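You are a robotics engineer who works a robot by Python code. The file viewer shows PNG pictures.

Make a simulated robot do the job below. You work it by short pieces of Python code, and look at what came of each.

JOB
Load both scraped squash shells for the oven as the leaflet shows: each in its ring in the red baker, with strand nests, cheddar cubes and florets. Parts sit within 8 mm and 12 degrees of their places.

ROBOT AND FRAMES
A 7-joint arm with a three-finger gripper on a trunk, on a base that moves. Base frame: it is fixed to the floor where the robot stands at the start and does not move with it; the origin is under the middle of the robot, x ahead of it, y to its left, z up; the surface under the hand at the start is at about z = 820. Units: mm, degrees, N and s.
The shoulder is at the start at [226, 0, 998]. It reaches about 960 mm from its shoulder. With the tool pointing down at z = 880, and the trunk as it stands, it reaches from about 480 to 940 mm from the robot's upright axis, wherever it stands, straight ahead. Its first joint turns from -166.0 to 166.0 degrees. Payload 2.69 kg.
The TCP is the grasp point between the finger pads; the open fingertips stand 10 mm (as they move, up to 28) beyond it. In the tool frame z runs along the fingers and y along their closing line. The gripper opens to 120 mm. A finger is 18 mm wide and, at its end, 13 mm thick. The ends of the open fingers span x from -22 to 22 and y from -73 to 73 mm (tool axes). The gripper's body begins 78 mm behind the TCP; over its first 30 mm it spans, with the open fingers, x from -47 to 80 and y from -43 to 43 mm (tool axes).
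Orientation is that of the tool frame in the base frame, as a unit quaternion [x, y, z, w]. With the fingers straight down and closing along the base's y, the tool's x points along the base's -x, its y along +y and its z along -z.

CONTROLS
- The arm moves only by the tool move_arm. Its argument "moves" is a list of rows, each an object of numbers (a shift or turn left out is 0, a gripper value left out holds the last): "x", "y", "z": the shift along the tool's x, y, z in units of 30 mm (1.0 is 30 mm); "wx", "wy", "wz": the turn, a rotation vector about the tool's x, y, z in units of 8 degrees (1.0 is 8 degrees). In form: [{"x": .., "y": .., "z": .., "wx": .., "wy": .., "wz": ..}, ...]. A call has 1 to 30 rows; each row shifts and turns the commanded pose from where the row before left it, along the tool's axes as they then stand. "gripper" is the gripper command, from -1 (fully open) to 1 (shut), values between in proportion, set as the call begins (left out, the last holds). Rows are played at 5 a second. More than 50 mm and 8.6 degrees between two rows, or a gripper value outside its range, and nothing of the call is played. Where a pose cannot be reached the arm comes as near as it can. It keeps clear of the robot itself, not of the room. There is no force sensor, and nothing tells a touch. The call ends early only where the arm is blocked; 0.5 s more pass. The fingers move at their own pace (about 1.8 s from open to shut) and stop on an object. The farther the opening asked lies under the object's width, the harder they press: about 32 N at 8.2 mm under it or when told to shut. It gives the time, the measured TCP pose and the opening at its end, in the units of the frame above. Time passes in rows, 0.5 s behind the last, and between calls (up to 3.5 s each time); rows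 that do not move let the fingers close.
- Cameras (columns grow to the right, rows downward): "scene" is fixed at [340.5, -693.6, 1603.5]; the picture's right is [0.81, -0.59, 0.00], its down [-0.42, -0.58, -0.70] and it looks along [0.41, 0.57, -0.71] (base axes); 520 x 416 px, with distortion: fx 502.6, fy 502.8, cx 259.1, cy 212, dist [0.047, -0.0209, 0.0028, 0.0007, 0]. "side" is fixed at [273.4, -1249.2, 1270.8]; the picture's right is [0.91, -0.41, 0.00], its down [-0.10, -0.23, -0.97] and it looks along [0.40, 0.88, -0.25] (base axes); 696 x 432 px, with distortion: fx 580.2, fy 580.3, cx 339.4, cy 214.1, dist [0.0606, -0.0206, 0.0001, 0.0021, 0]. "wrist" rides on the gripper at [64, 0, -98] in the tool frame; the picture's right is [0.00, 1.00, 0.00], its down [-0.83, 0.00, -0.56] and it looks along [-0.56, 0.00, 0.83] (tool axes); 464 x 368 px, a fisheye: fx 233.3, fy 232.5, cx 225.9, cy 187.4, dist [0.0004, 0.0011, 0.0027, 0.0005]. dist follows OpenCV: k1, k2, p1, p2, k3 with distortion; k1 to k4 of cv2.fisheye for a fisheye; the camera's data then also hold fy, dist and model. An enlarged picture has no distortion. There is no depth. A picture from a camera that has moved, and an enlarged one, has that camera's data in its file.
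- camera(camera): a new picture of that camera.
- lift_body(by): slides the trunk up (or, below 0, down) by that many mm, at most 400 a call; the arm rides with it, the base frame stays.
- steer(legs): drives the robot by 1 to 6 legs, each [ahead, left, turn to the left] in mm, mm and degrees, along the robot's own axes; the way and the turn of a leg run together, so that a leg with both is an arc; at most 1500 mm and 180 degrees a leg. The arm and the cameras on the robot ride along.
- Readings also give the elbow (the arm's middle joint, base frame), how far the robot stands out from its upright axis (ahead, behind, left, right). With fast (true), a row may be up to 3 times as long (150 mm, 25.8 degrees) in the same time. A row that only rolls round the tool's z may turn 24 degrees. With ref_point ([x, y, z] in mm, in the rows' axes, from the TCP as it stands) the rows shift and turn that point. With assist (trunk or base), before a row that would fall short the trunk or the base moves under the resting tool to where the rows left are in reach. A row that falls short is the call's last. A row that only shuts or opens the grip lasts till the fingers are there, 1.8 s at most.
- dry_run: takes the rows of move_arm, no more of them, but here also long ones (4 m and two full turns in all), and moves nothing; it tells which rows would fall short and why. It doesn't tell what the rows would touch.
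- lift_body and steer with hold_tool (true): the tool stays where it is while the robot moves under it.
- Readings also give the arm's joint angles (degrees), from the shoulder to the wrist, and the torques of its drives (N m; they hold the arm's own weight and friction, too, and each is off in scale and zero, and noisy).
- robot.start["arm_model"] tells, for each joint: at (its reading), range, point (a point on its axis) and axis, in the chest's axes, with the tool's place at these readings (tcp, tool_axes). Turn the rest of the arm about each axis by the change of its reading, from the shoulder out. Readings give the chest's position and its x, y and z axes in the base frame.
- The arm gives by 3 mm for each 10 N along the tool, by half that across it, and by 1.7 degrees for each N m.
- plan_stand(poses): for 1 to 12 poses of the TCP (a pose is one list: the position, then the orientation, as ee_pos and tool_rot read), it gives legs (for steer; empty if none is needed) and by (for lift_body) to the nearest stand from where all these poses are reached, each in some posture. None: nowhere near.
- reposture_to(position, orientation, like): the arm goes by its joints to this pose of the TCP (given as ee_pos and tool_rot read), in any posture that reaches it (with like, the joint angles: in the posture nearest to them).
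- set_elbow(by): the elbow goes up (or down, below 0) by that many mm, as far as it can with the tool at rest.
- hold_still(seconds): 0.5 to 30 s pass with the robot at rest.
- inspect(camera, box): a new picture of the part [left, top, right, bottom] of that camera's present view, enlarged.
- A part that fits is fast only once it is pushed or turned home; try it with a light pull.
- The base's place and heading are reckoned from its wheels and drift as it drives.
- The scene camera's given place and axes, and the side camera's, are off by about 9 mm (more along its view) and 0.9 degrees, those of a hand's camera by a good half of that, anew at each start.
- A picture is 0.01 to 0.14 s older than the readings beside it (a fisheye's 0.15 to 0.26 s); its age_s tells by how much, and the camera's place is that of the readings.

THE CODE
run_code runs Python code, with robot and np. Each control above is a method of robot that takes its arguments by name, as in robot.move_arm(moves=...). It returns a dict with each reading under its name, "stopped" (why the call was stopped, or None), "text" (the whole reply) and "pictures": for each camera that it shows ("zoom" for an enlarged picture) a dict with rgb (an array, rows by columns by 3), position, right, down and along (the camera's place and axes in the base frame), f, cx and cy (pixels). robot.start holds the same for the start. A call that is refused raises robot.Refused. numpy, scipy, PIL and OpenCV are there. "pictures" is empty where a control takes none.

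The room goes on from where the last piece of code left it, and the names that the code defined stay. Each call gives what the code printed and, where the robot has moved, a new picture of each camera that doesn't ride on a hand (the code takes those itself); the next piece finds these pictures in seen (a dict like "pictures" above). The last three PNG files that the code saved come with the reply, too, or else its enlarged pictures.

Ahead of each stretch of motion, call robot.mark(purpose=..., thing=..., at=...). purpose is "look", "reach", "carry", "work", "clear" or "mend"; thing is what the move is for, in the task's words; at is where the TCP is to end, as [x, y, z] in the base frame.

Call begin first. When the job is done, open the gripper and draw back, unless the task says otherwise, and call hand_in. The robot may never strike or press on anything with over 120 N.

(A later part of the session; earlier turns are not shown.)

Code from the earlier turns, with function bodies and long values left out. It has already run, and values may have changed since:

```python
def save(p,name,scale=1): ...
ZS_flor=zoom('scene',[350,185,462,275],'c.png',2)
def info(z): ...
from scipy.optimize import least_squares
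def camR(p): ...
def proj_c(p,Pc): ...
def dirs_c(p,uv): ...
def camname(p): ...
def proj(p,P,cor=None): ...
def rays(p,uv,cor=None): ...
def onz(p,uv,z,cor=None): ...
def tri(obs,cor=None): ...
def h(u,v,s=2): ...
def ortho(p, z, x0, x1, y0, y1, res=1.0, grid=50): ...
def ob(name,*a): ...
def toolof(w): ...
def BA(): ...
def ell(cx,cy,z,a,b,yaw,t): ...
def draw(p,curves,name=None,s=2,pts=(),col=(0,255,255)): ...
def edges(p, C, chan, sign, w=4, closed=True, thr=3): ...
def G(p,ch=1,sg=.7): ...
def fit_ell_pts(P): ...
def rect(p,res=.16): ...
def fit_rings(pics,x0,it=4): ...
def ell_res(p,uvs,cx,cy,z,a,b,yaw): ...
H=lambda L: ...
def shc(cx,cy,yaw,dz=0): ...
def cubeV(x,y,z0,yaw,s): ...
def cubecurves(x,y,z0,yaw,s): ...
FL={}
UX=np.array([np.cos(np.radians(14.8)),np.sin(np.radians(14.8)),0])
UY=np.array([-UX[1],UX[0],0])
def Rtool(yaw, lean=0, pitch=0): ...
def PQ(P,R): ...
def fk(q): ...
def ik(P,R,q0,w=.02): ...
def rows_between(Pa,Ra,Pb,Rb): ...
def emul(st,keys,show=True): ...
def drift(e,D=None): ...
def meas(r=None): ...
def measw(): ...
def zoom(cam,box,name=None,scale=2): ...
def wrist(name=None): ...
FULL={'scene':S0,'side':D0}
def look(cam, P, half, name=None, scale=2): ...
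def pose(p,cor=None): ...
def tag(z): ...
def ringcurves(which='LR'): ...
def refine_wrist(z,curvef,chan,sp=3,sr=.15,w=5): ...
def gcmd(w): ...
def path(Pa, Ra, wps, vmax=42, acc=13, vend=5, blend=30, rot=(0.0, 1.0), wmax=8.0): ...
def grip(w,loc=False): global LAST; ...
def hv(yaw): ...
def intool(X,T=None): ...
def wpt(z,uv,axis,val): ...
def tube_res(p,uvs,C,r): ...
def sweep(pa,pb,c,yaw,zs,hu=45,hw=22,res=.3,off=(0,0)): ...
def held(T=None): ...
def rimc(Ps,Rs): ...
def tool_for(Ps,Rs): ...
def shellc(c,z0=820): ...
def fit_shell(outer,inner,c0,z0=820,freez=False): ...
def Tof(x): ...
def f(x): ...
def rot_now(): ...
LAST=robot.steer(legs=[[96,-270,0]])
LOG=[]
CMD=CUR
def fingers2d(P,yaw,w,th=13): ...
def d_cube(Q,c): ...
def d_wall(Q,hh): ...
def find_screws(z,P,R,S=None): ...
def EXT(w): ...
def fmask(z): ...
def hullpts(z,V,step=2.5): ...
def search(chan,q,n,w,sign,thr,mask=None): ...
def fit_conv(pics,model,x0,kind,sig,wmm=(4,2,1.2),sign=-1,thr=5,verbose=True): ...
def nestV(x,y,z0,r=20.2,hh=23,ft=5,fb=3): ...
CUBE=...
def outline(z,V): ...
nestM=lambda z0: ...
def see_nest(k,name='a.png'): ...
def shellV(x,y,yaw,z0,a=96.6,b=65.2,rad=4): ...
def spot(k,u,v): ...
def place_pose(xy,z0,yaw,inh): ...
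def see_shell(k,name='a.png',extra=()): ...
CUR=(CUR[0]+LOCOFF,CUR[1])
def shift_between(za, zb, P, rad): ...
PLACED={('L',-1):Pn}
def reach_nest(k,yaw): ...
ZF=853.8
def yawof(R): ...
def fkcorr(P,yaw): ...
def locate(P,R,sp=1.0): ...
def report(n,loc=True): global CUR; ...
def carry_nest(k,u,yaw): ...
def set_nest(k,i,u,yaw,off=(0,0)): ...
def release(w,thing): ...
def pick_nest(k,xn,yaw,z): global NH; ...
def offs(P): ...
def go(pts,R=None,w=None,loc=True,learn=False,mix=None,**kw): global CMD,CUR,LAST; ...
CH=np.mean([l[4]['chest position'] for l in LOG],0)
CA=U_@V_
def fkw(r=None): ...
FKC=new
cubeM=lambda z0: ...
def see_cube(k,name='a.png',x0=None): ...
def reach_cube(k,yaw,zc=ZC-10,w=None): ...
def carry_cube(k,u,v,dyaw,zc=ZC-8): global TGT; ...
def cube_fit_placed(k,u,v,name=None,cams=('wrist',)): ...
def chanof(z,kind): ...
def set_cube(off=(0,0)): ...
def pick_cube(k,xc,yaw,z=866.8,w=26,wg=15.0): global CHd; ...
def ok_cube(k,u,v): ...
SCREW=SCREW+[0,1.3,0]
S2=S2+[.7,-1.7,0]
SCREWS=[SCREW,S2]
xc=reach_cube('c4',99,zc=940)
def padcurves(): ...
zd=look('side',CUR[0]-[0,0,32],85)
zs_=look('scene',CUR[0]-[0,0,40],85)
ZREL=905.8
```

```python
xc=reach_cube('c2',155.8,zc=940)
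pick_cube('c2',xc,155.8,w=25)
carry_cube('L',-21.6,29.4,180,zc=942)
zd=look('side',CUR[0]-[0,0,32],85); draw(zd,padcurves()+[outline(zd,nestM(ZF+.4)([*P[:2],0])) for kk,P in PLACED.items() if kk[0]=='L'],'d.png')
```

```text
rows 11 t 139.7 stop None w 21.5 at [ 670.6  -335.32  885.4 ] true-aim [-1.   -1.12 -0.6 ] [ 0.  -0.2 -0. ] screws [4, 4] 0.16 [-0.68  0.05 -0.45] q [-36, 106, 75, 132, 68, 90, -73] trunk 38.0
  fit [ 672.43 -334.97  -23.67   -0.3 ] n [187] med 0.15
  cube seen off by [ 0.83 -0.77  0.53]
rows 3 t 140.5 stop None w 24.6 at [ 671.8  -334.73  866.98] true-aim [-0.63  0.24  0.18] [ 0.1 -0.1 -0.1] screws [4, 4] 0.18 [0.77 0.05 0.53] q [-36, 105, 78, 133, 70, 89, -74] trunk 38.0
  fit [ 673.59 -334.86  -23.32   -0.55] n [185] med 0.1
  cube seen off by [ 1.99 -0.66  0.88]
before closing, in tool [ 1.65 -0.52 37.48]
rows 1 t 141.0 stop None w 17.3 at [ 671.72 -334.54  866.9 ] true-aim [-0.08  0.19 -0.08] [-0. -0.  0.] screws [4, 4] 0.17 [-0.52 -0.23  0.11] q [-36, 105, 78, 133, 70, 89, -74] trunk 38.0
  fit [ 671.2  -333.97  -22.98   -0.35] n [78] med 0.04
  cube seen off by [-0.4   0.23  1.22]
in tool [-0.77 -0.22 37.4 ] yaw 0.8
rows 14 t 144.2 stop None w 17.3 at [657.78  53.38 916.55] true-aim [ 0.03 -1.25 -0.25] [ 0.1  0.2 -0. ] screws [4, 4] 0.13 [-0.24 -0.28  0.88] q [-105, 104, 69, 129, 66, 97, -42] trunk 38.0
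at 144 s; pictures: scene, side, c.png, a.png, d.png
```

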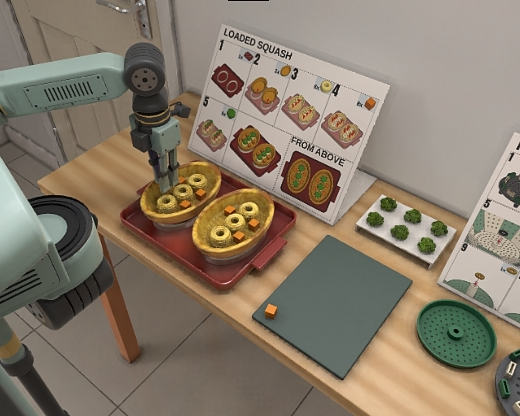

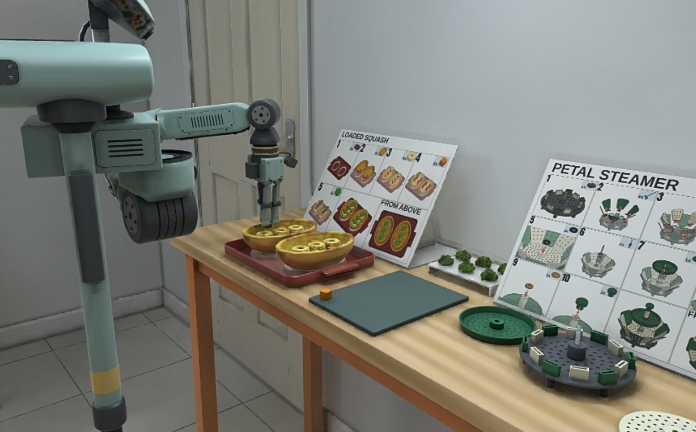

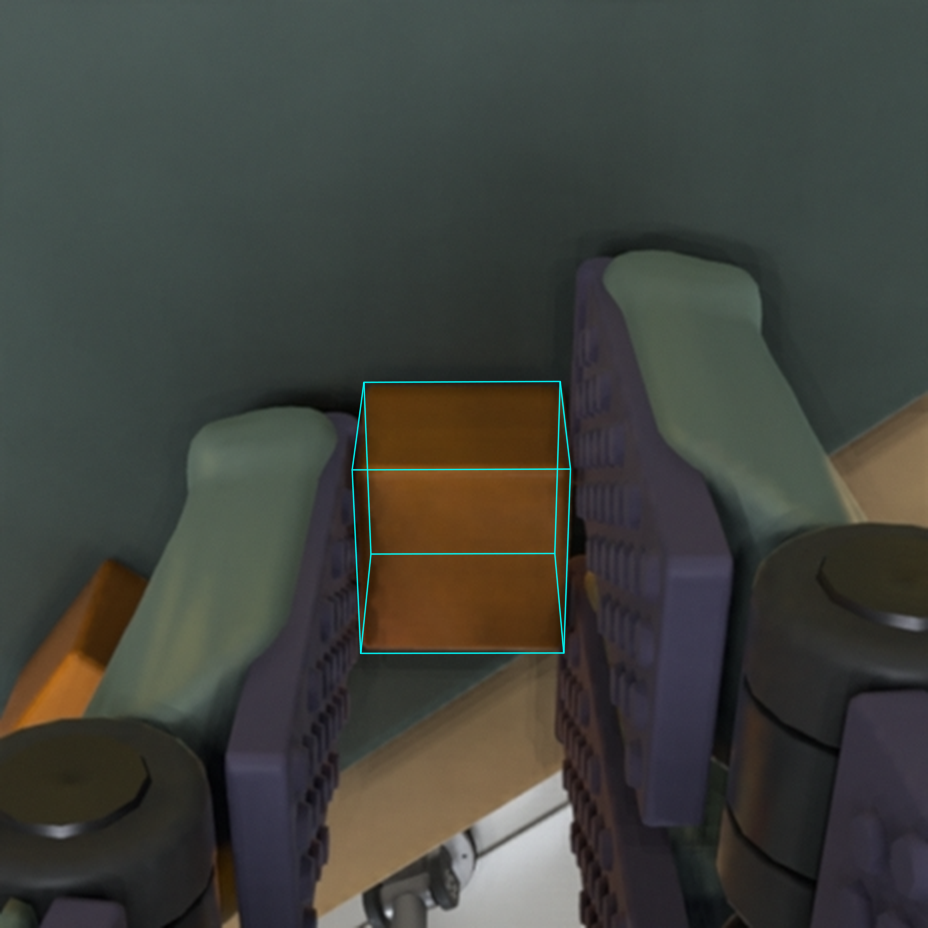

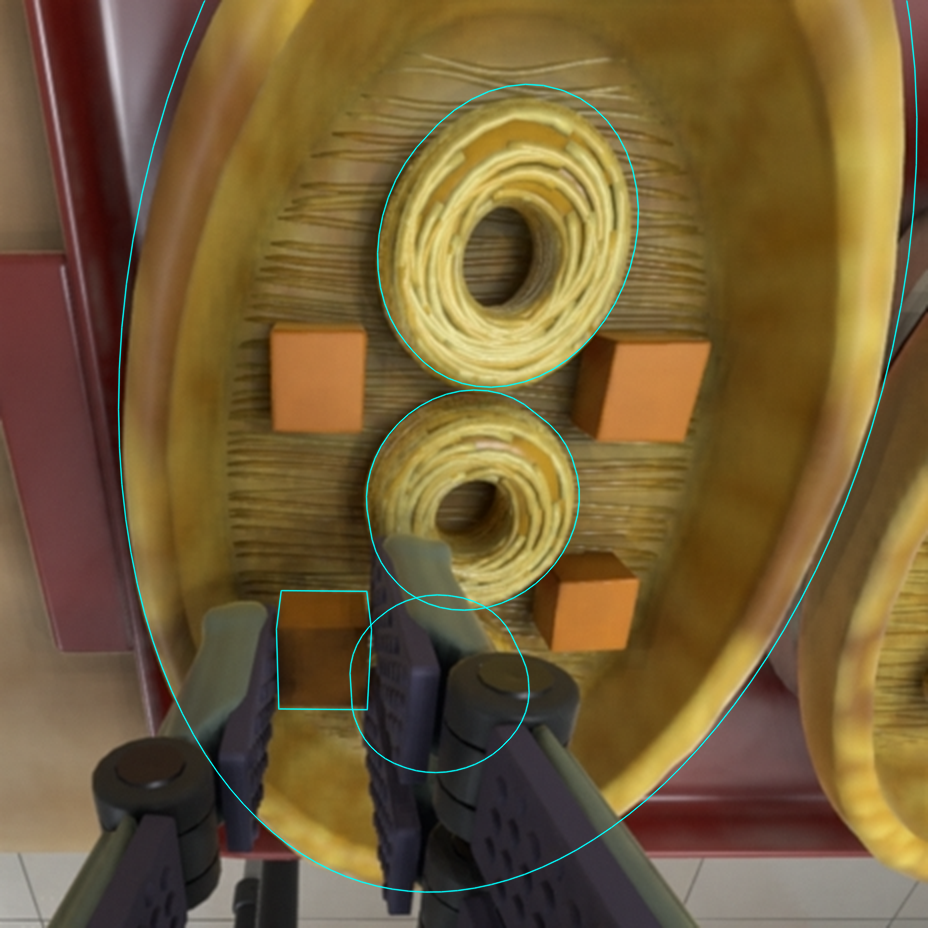

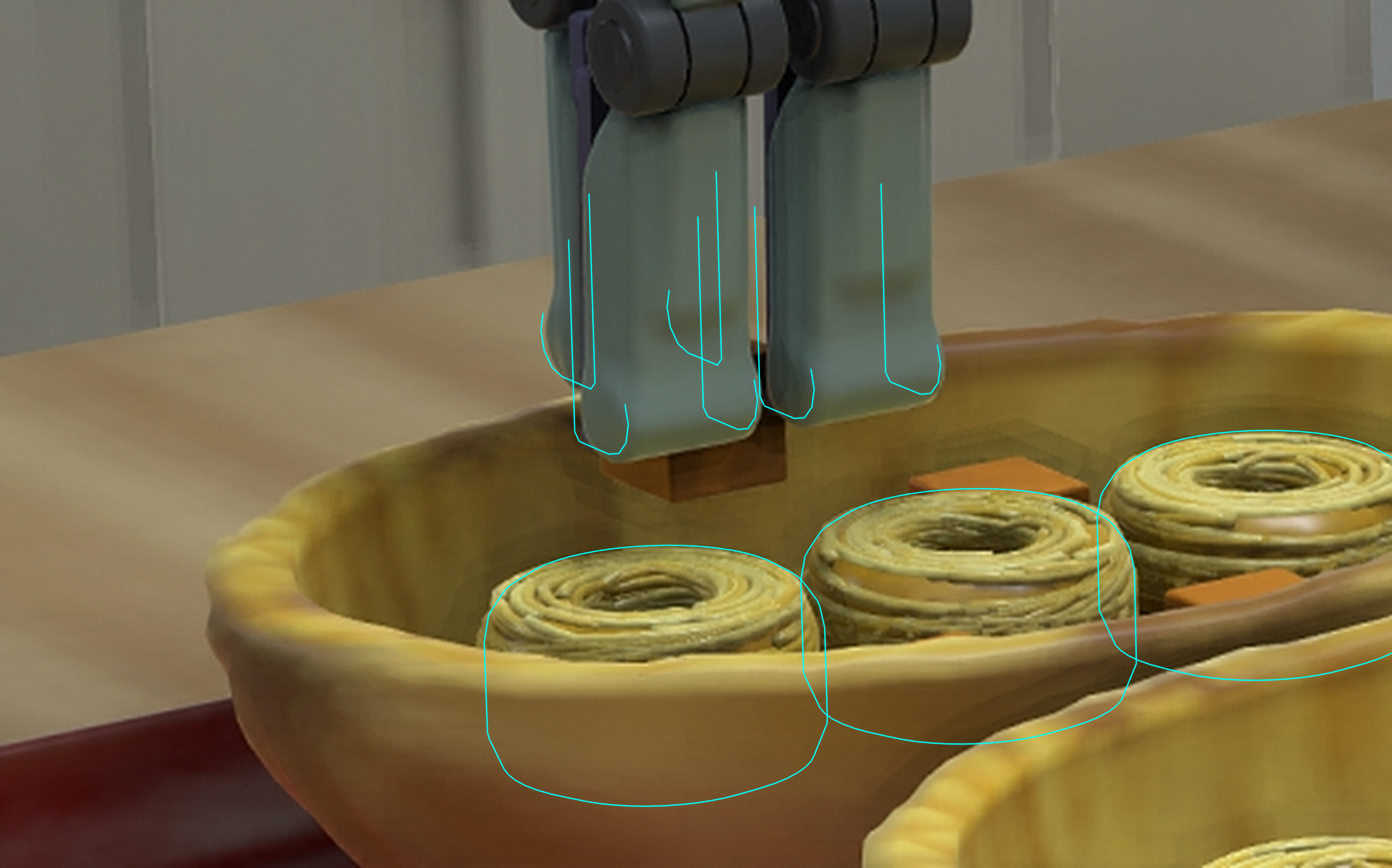

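```python
set_cube(); assert ok_cube('L',-1,1)
xc=reach_cube('c1',208.7,zc=940)
pick_cube('c1',xc,208.7)
carry_cube('R',-21.6,29.2,180,zc=942)
```

```text
rows 3 t 145.2 stop None w 17.3 at [658.17  54.09 906.12] true-aim [ 0.41 -0.54  0.32] [0.1 0.1 0. ] screws [4, 4] 0.12 [-0.43 -0.26 -0.18] q [-105, 103, 70, 130, 68, 96, -42] trunk 38.0
tips 878.9 cube foot 868.7
rows 1 t 145.7 stop None w 21.9 at [658.05  54.1  906.06] true-aim [-0.12  0.01 -0.06] [ 0. -0.  0.] screws [4, 4] 0.13 [ 0.05 -0.58 -0.14] q [-105, 103, 70, 130, 68, 96, -42] trunk 38.0
  fit [656.79  54.11  12.44] n [185] med 0.16
  cube L -22.4 30.6 off in shell frame [ 0.46 -1.49] in baker frame [ 2.39 -0.21] turn -2.4
rows 13 t 148.6 stop None w 21.9 at [ 665.99 -297.58  885.95] true-aim [ 0.79 -0.08 -0.05] [-0.1  0.  -0. ] screws [4, 4] 0.24 [-0.42 -0.49  2.04] q [-45, 108, 74, 136, 66, 88, -121] trunk 38.0
  fit [ 665.5  -297.57   28.98   -0.38] n [188] med 0.13
  cube seen off by [ 0.3  -0.07  0.28]
rows 3 t 149.7 stop None w 26.1 at [ 665.17 -298.6   867.59] true-aim [-0.33 -1.03  0.79] [-0.2  0.1 -0.3] screws [4, 4] 0.27 [-0.   -0.3   0.31] q [-45, 108, 77, 137, 68, 86, -122] trunk 38.0
  fit [ 664.54 -298.04   29.16   -0.19] n [187] med 0.09
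  cube seen off by [-0.66 -0.54  0.46]
before closing, in tool [-0.2  -0.87 38.08]
rows 1 t 150.2 stop None w 17.3 at [ 665.09 -298.52  867.52] true-aim [-0.08  0.07 -0.06] [0.  0.  0.5] screws [4, 4] 0.26 [ 0.26 -0.11  0.38] q [-45, 108, 77, 137, 68, 86, -123] trunk 38.0
  fit [ 664.93 -298.44   29.28   -0.31] n [80] med 0.02
  cube seen off by [-0.27 -0.94  0.58]
in tool [-0.01 -0.2  38.02] yaw 0.1
rows 10 t 152.6 stop None w 17.3 at [693.01 -84.1  916.9 ] true-aim [ 0.12 -0.1   0.1 ] [-0.3 -0.  -0.1] screws [4, 4] 0.11 [-0.56 -0.68  3.85] q [-84, 104, 67, 134, 64, 96, -69] trunk 38.0
at 153 s; pictures: scene, side, b.png, c.png, a.png
```

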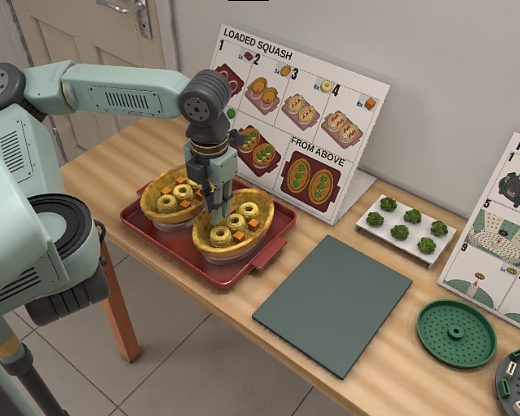

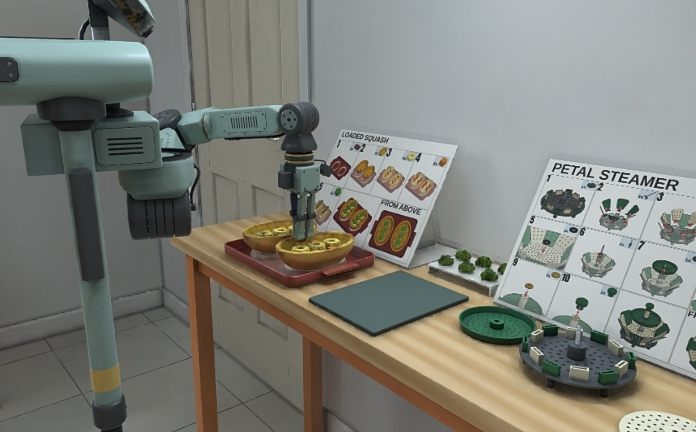

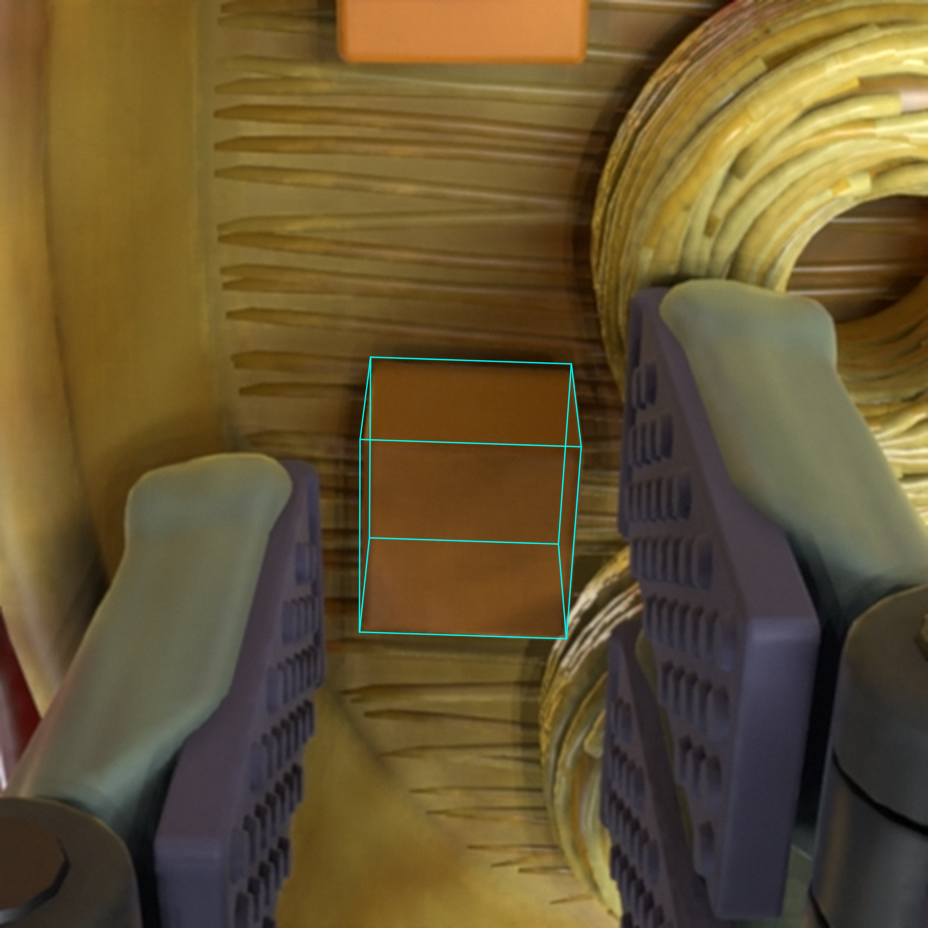

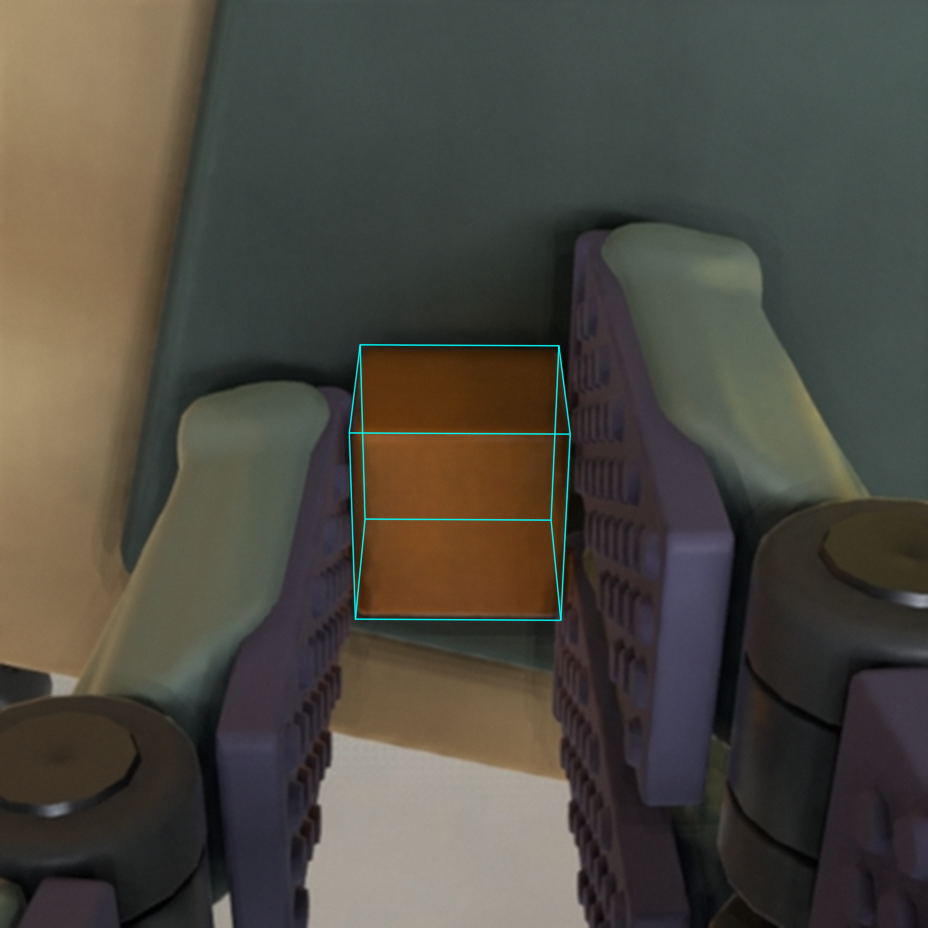

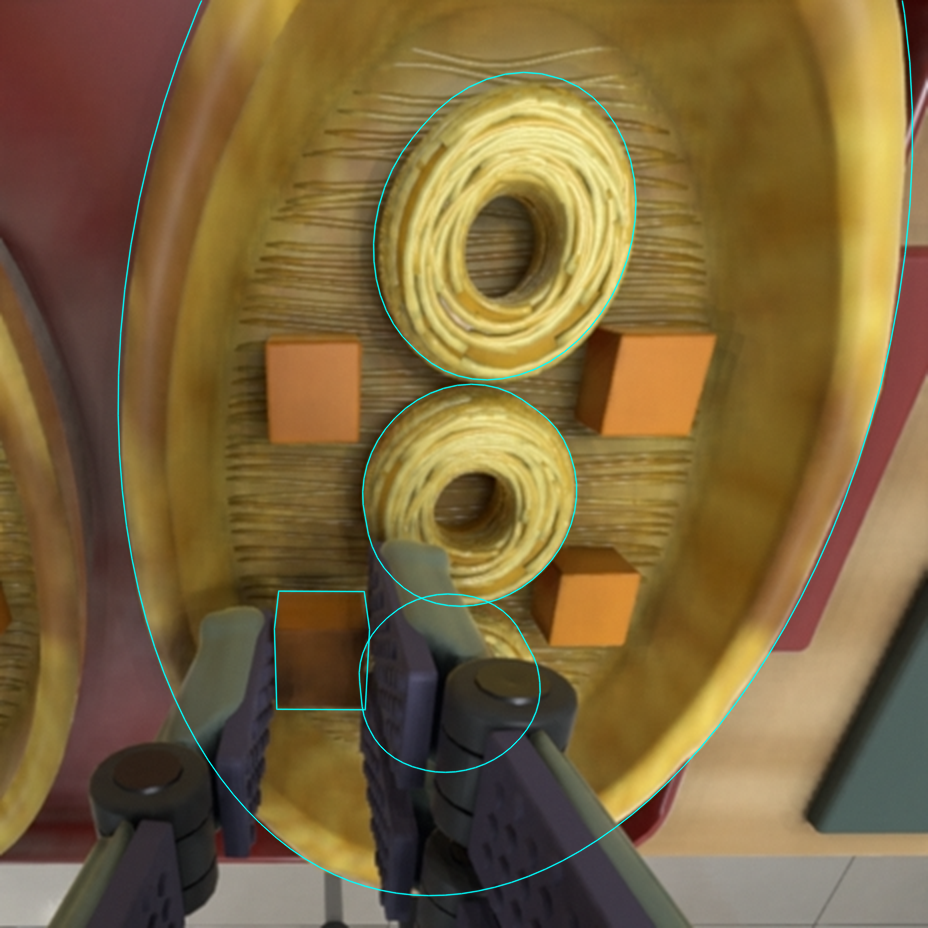

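```python
import inspect as _i
def locate(P,R,sp=2.0):
    obs=[]; Pq=P
    for c in ('scene','side'):
        for S in SCREWS:
            o=pose(FULL[c])[0]; v=o-(Pq+R@S.mean(0))
            if np.sign(S[0,1])*R[:,1]@v/np.linalg.norm(v)<.2: continue
            z=look(c,Pq+R@S.mean(0),62); f=find_screws(z,Pq,R,S)
            if len(f)>=3: obs+=[(z,S[i],q) for i,q in f]
    def f(x):
        r=[]
        for z,s_,q in obs:
            o,d=rays(z,q); r+=list(np.cross(d[0],Pq+x+R@s_-o)/.35)
        return np.r_[r,x/np.array([.6*sp,.4*sp,1.5*sp])]
    s=least_squares(f,np.zeros(3),loss='soft_l1'); n=[sum(camname(z)==c for z,_,_ in obs) for c in ('scene','side')]
    res=round(float(np.abs(s.fun[:-3]).max()*.35),2) if obs else None
    if obs and (res>1.2 or np.abs(s.x).max()>6.5): print('  screw fix doubtful',s.x,res); return P,[0,0],None
    return P+s.x,n,res
print([l[4]['chest position'][2] for l in LOG[-16:]])
set_cube(); assert ok_cube('R',-1,1)
ZS_st=zoom('scene',[400,120,520,300],'a.png'); ZD_st=zoom('side',[420,145,600,315],'c.png')
```

```text
[997.6, 998.0, 998.0, 996.2, 996.2, 996.2, 998.1, 998.1, 998.2, 999.4, 999.4, 999.4, 999.8, 999.8, 999.8, 1000.5]
rows 3 t 153.6 stop None w 17.3 at [692.71 -85.1  905.24] true-aim [-0.19 -1.09 -0.56] [-0.2 -0.1 -0.1] screws [4, 4] 0.11 [ 0.29 -0.13  0.36] q [-84, 103, 69, 135, 66, 95, -69] trunk 38.0
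tips 878.0 cube foot 867.2
rows 1 t 154.2 stop None w 22.1 at [692.72 -85.13 905.1 ] true-aim [ 0.02 -0.03 -0.14] [-0.  0. -0.] screws [4, 4] 0.08 [0.15 0.08 0.19] q [-84, 103, 69, 135, 66, 95, -69] trunk 38.0
  fit [693.7  -85.06  18.3 ] n [172] med 0.2
  cube R -22.4 30.6 off in shell frame [ 1.3  -2.64] in baker frame [ 2.59 -2.85] turn 3.5
at 154 s; pictures: scene, side, b.png, a.png, c.png
```

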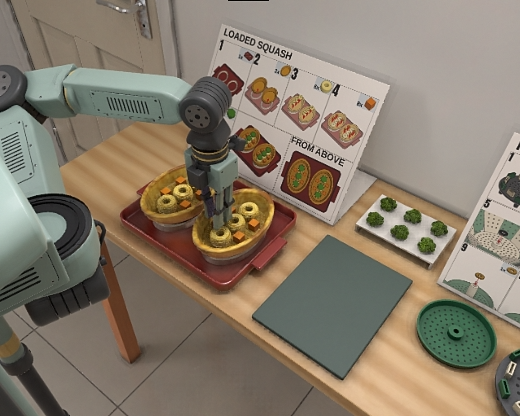

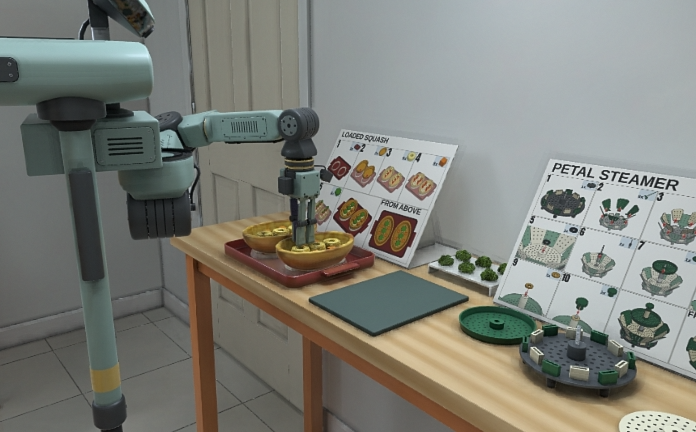

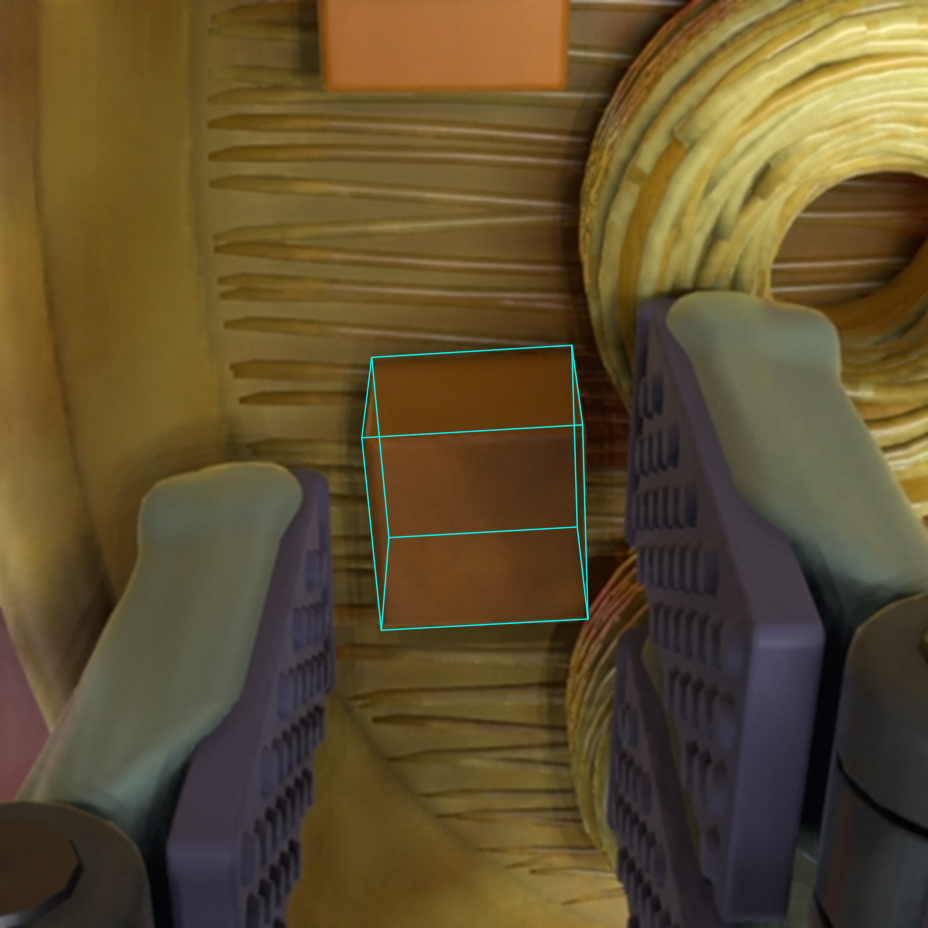

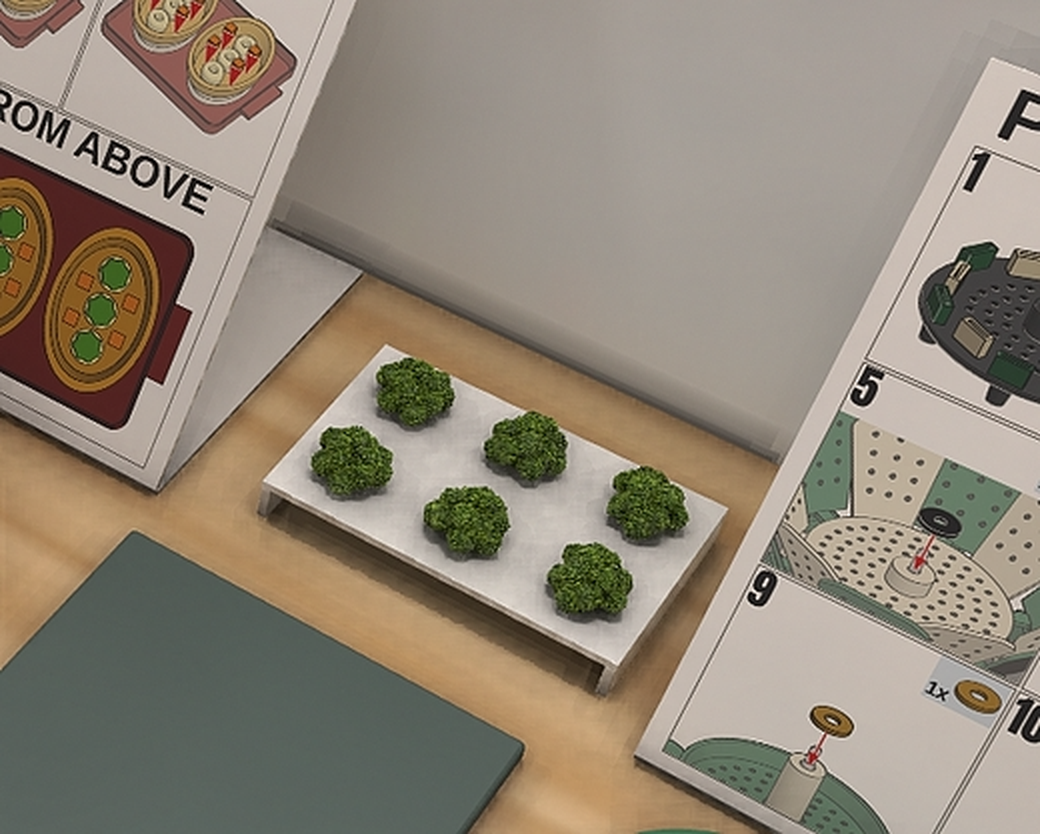

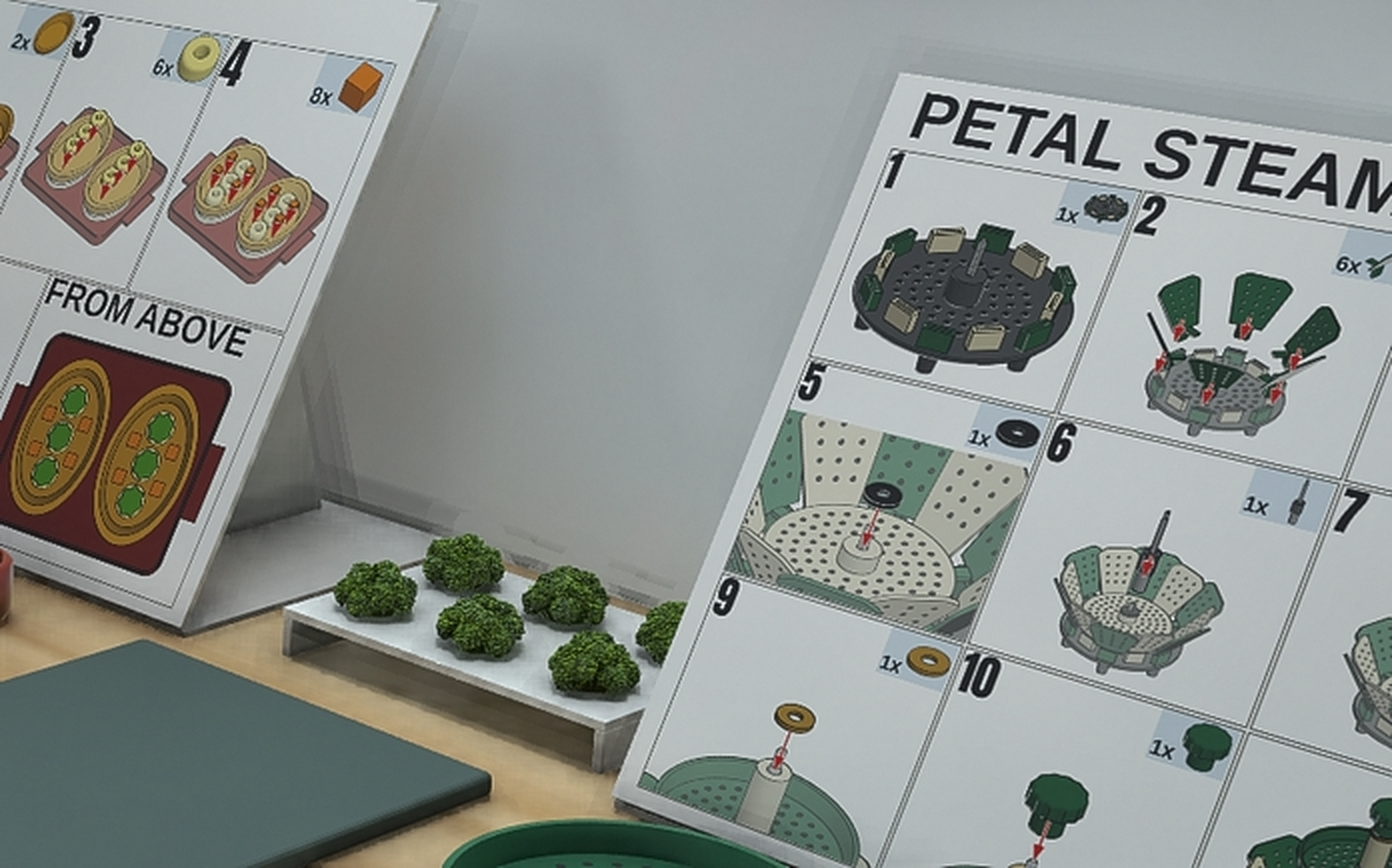

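```python
def uvz(P): P=np.array(P); return np.array([P[:2]@UX[:2],P[:2]@UY[:2],P[2] if len(P)>2 else 0])
for n,(a,b) in {'steamTL':((992,58),(900,72)),'steamBL':((636,757),(613,799)),'leafBR':((157,489),(183,628))}.items():
    X,e=tri([(ZS_st,h(*a)),(ZD_st,h(*b))]); print(n,uvz(X),e)
for k in FL: print(k,uvz(FL[k]))
rk=onz(ZS_flor,H([(60,357),(304,86),(986,412),(767,725)]),841); print([uvz(p) for p in rk])
# use the trunk's height reading again
def fkw(r=None):
    r=r or LAST; p,Rf,_=fk(np.array(r['joint angles'])); return CA@p+[CH[0],CH[1],r['chest position'][2]],CA@Rf
good=[p for p,_,_ in FKC]; new=[]
for i,(aim,cur,cmd,m,r,ep,loc) in enumerate(LOG):
    Pt=cur[0]+([0,-1.3,0] if i<5 else 0)
    if any(np.allclose(Pt,g) for g in good): new.append((Pt,yawof(cur[1]),fkw(r)[0]-Pt))
print(np.std([c for _,_,c in FKC],0),np.std([c for _,_,c in new],0)); FKC=new
# floret outlines
A24=np.linspace(0,2*np.pi,32,endpoint=False)
def florV(x,y,z0,r=17.3,top=21.5):
    return np.concatenate([ell(x,y,z0+hh*top/21.5,rr*r/17.3,rr*r/17.3,0,A24) for hh,rr in ((1.2,13),(3,15.6),(6,17.1),(8.5,17.3),(11,16.5),(14,14.6),(17.5,11),(20,7),(21.5,2))])
for k in FL:
    pics=[look('scene',FL[k],60),look('side',FL[k],75)][:1 if k=='f6' else 2]
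    x=fit_conv(pics,lambda x:florV(*x),[*FL[k][:2],841,17.3,21.5],'green',[3,3,.7,1,1],wmm=(3,2.5,2.5)); print(k,uvz(x[:3]))
    if k=='f2': draw(pics[0],[outline(pics[0],florV(*x))],'a.png'); draw(pics[1],[outline(pics[1],florV(*x))],'b.png')
zoom('side',[322,186,350,205],'c.png')
```

```text
steamTL [ 966.11 -656.36 1084.2 ] [np.float64(0.1), np.float64(0.1)]
steamBL [ 817.63 -656.54  823.74] [np.float64(0.0), np.float64(0.0)]
leafBR [ 823.35 -424.74  823.87] [np.float64(0.1), np.float64(0.1)]
f1 [ 868.72 -493.28  850.15]
f2 [ 868.94 -549.54  849.94]
f3 [ 869.67 -605.62  850.27]
f4 [ 925.45 -493.88  849.74]
f5 [ 924.6  -549.35  850.46]
f6 [ 924.99 -606.18  849.97]
[array([ 841.97, -466.26,  841.  ]), array([ 953.15, -466.08,  841.  ]), array([ 953.09, -633.14,  841.  ]), array([ 841.78, -633.33,  841.  ])]
[0.58 0.35 1.21] [0.58 0.35 0.47]
  fit [ 965.99 -255.16  840.42   17.3    22.9 ] n [162, 176] med 0.64
f1 [ 868.76 -493.45  840.42]
  fit [ 979.6  -310.43  842.26   17.54   21.32] n [172, 144] med 0.6
f2 [ 867.81 -550.37  842.26]
  fit [ 996.5  -363.01  837.98   17.34   24.83] n [176, 188] med 0.51
f3 [ 870.71 -605.52  837.98]
  fit [1021.11 -240.71  839.85   17.59   22.6 ] n [175, 174] med 0.61
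f4 [ 925.74 -493.56  839.85]
  fit [1035.75 -294.87  838.76   17.14   24.4 ] n [170, 190] med 0.65
f5 [ 926.07 -549.66  838.76]
  fit [1050.3  -347.73  841.08   16.39   21.01] n [167] med 0.62
f6 [ 926.63 -604.49  841.08]
at 154 s; pictures: a.png, b.png, c.png
```

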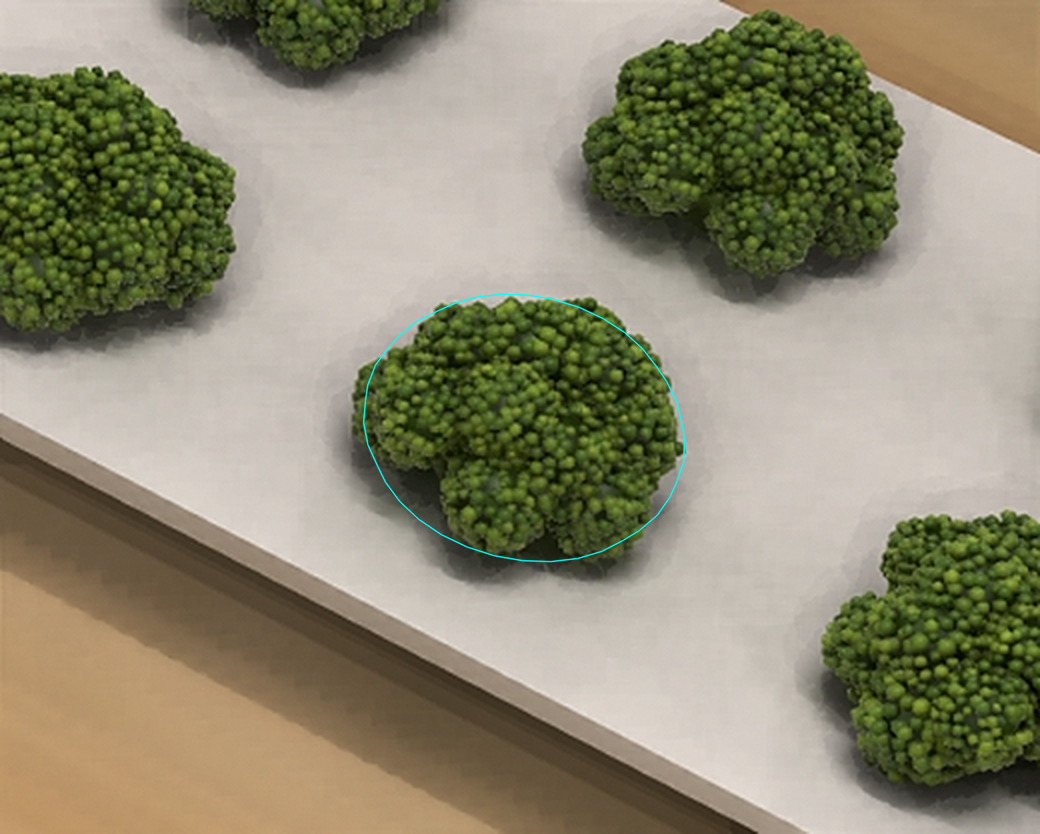

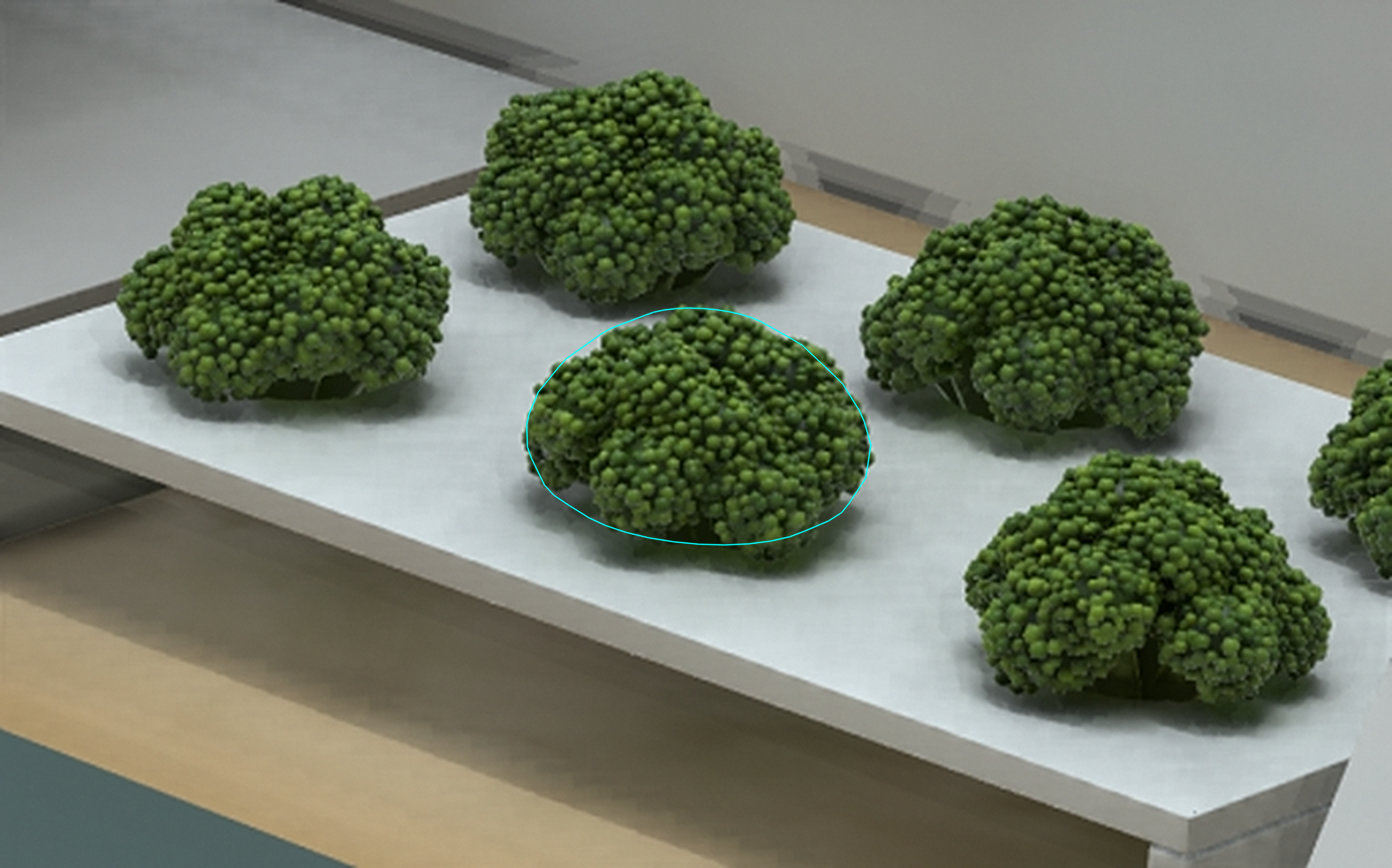

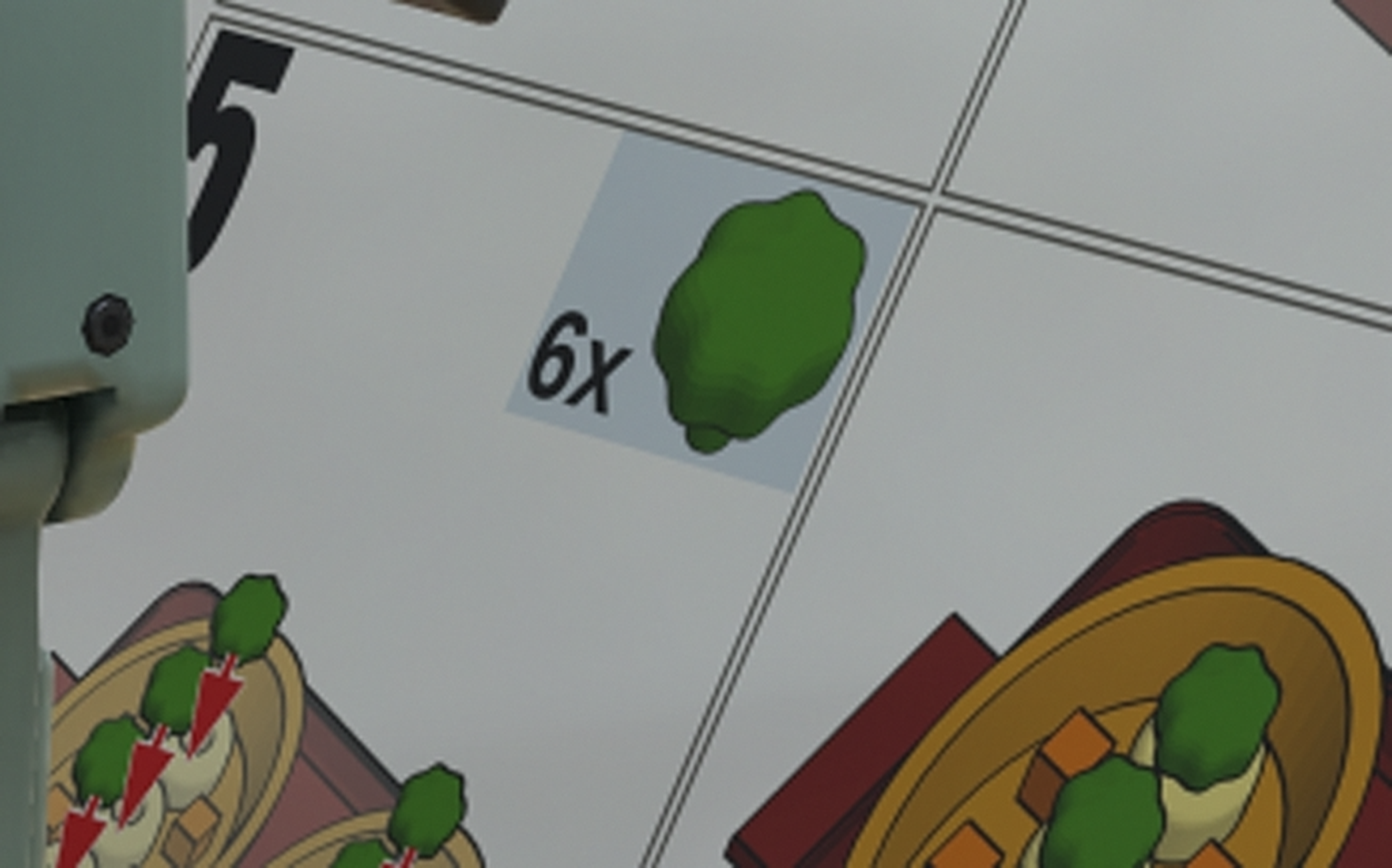

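```python
import inspect as _i
print(FL); print(CUR[0], yawof(CUR[1])); print(CMD)
a=look('side',np.array([1005,-300,850.]),110,'a.png')
b=look('scene',np.array([1005,-300,850.]),110,'b.png')
c=wrist()
```

```text
{'f1': array([ 965.9 , -255.  ,  850.15]), 'f2': array([ 980.49, -309.34,  849.94]), 'f3': array([ 995.52, -363.37,  850.27]), 'f4': array([1020.9 , -241.09,  849.74]), 'f5': array([1034.26, -294.94,  850.46]), 'f6': array([1049.15, -349.79,  849.97])}
[692.72 -85.13 905.1 ] -165.62733967404333
(array([690.48, -83.5 , 905.99]), array([[ 0.97,  0.25, -0.  ],
       [ 0.25, -0.97, -0.  ],
       [-0.  ,  0.  , -1.  ]]))
at 154 s; pictures: a.png, b.png
```

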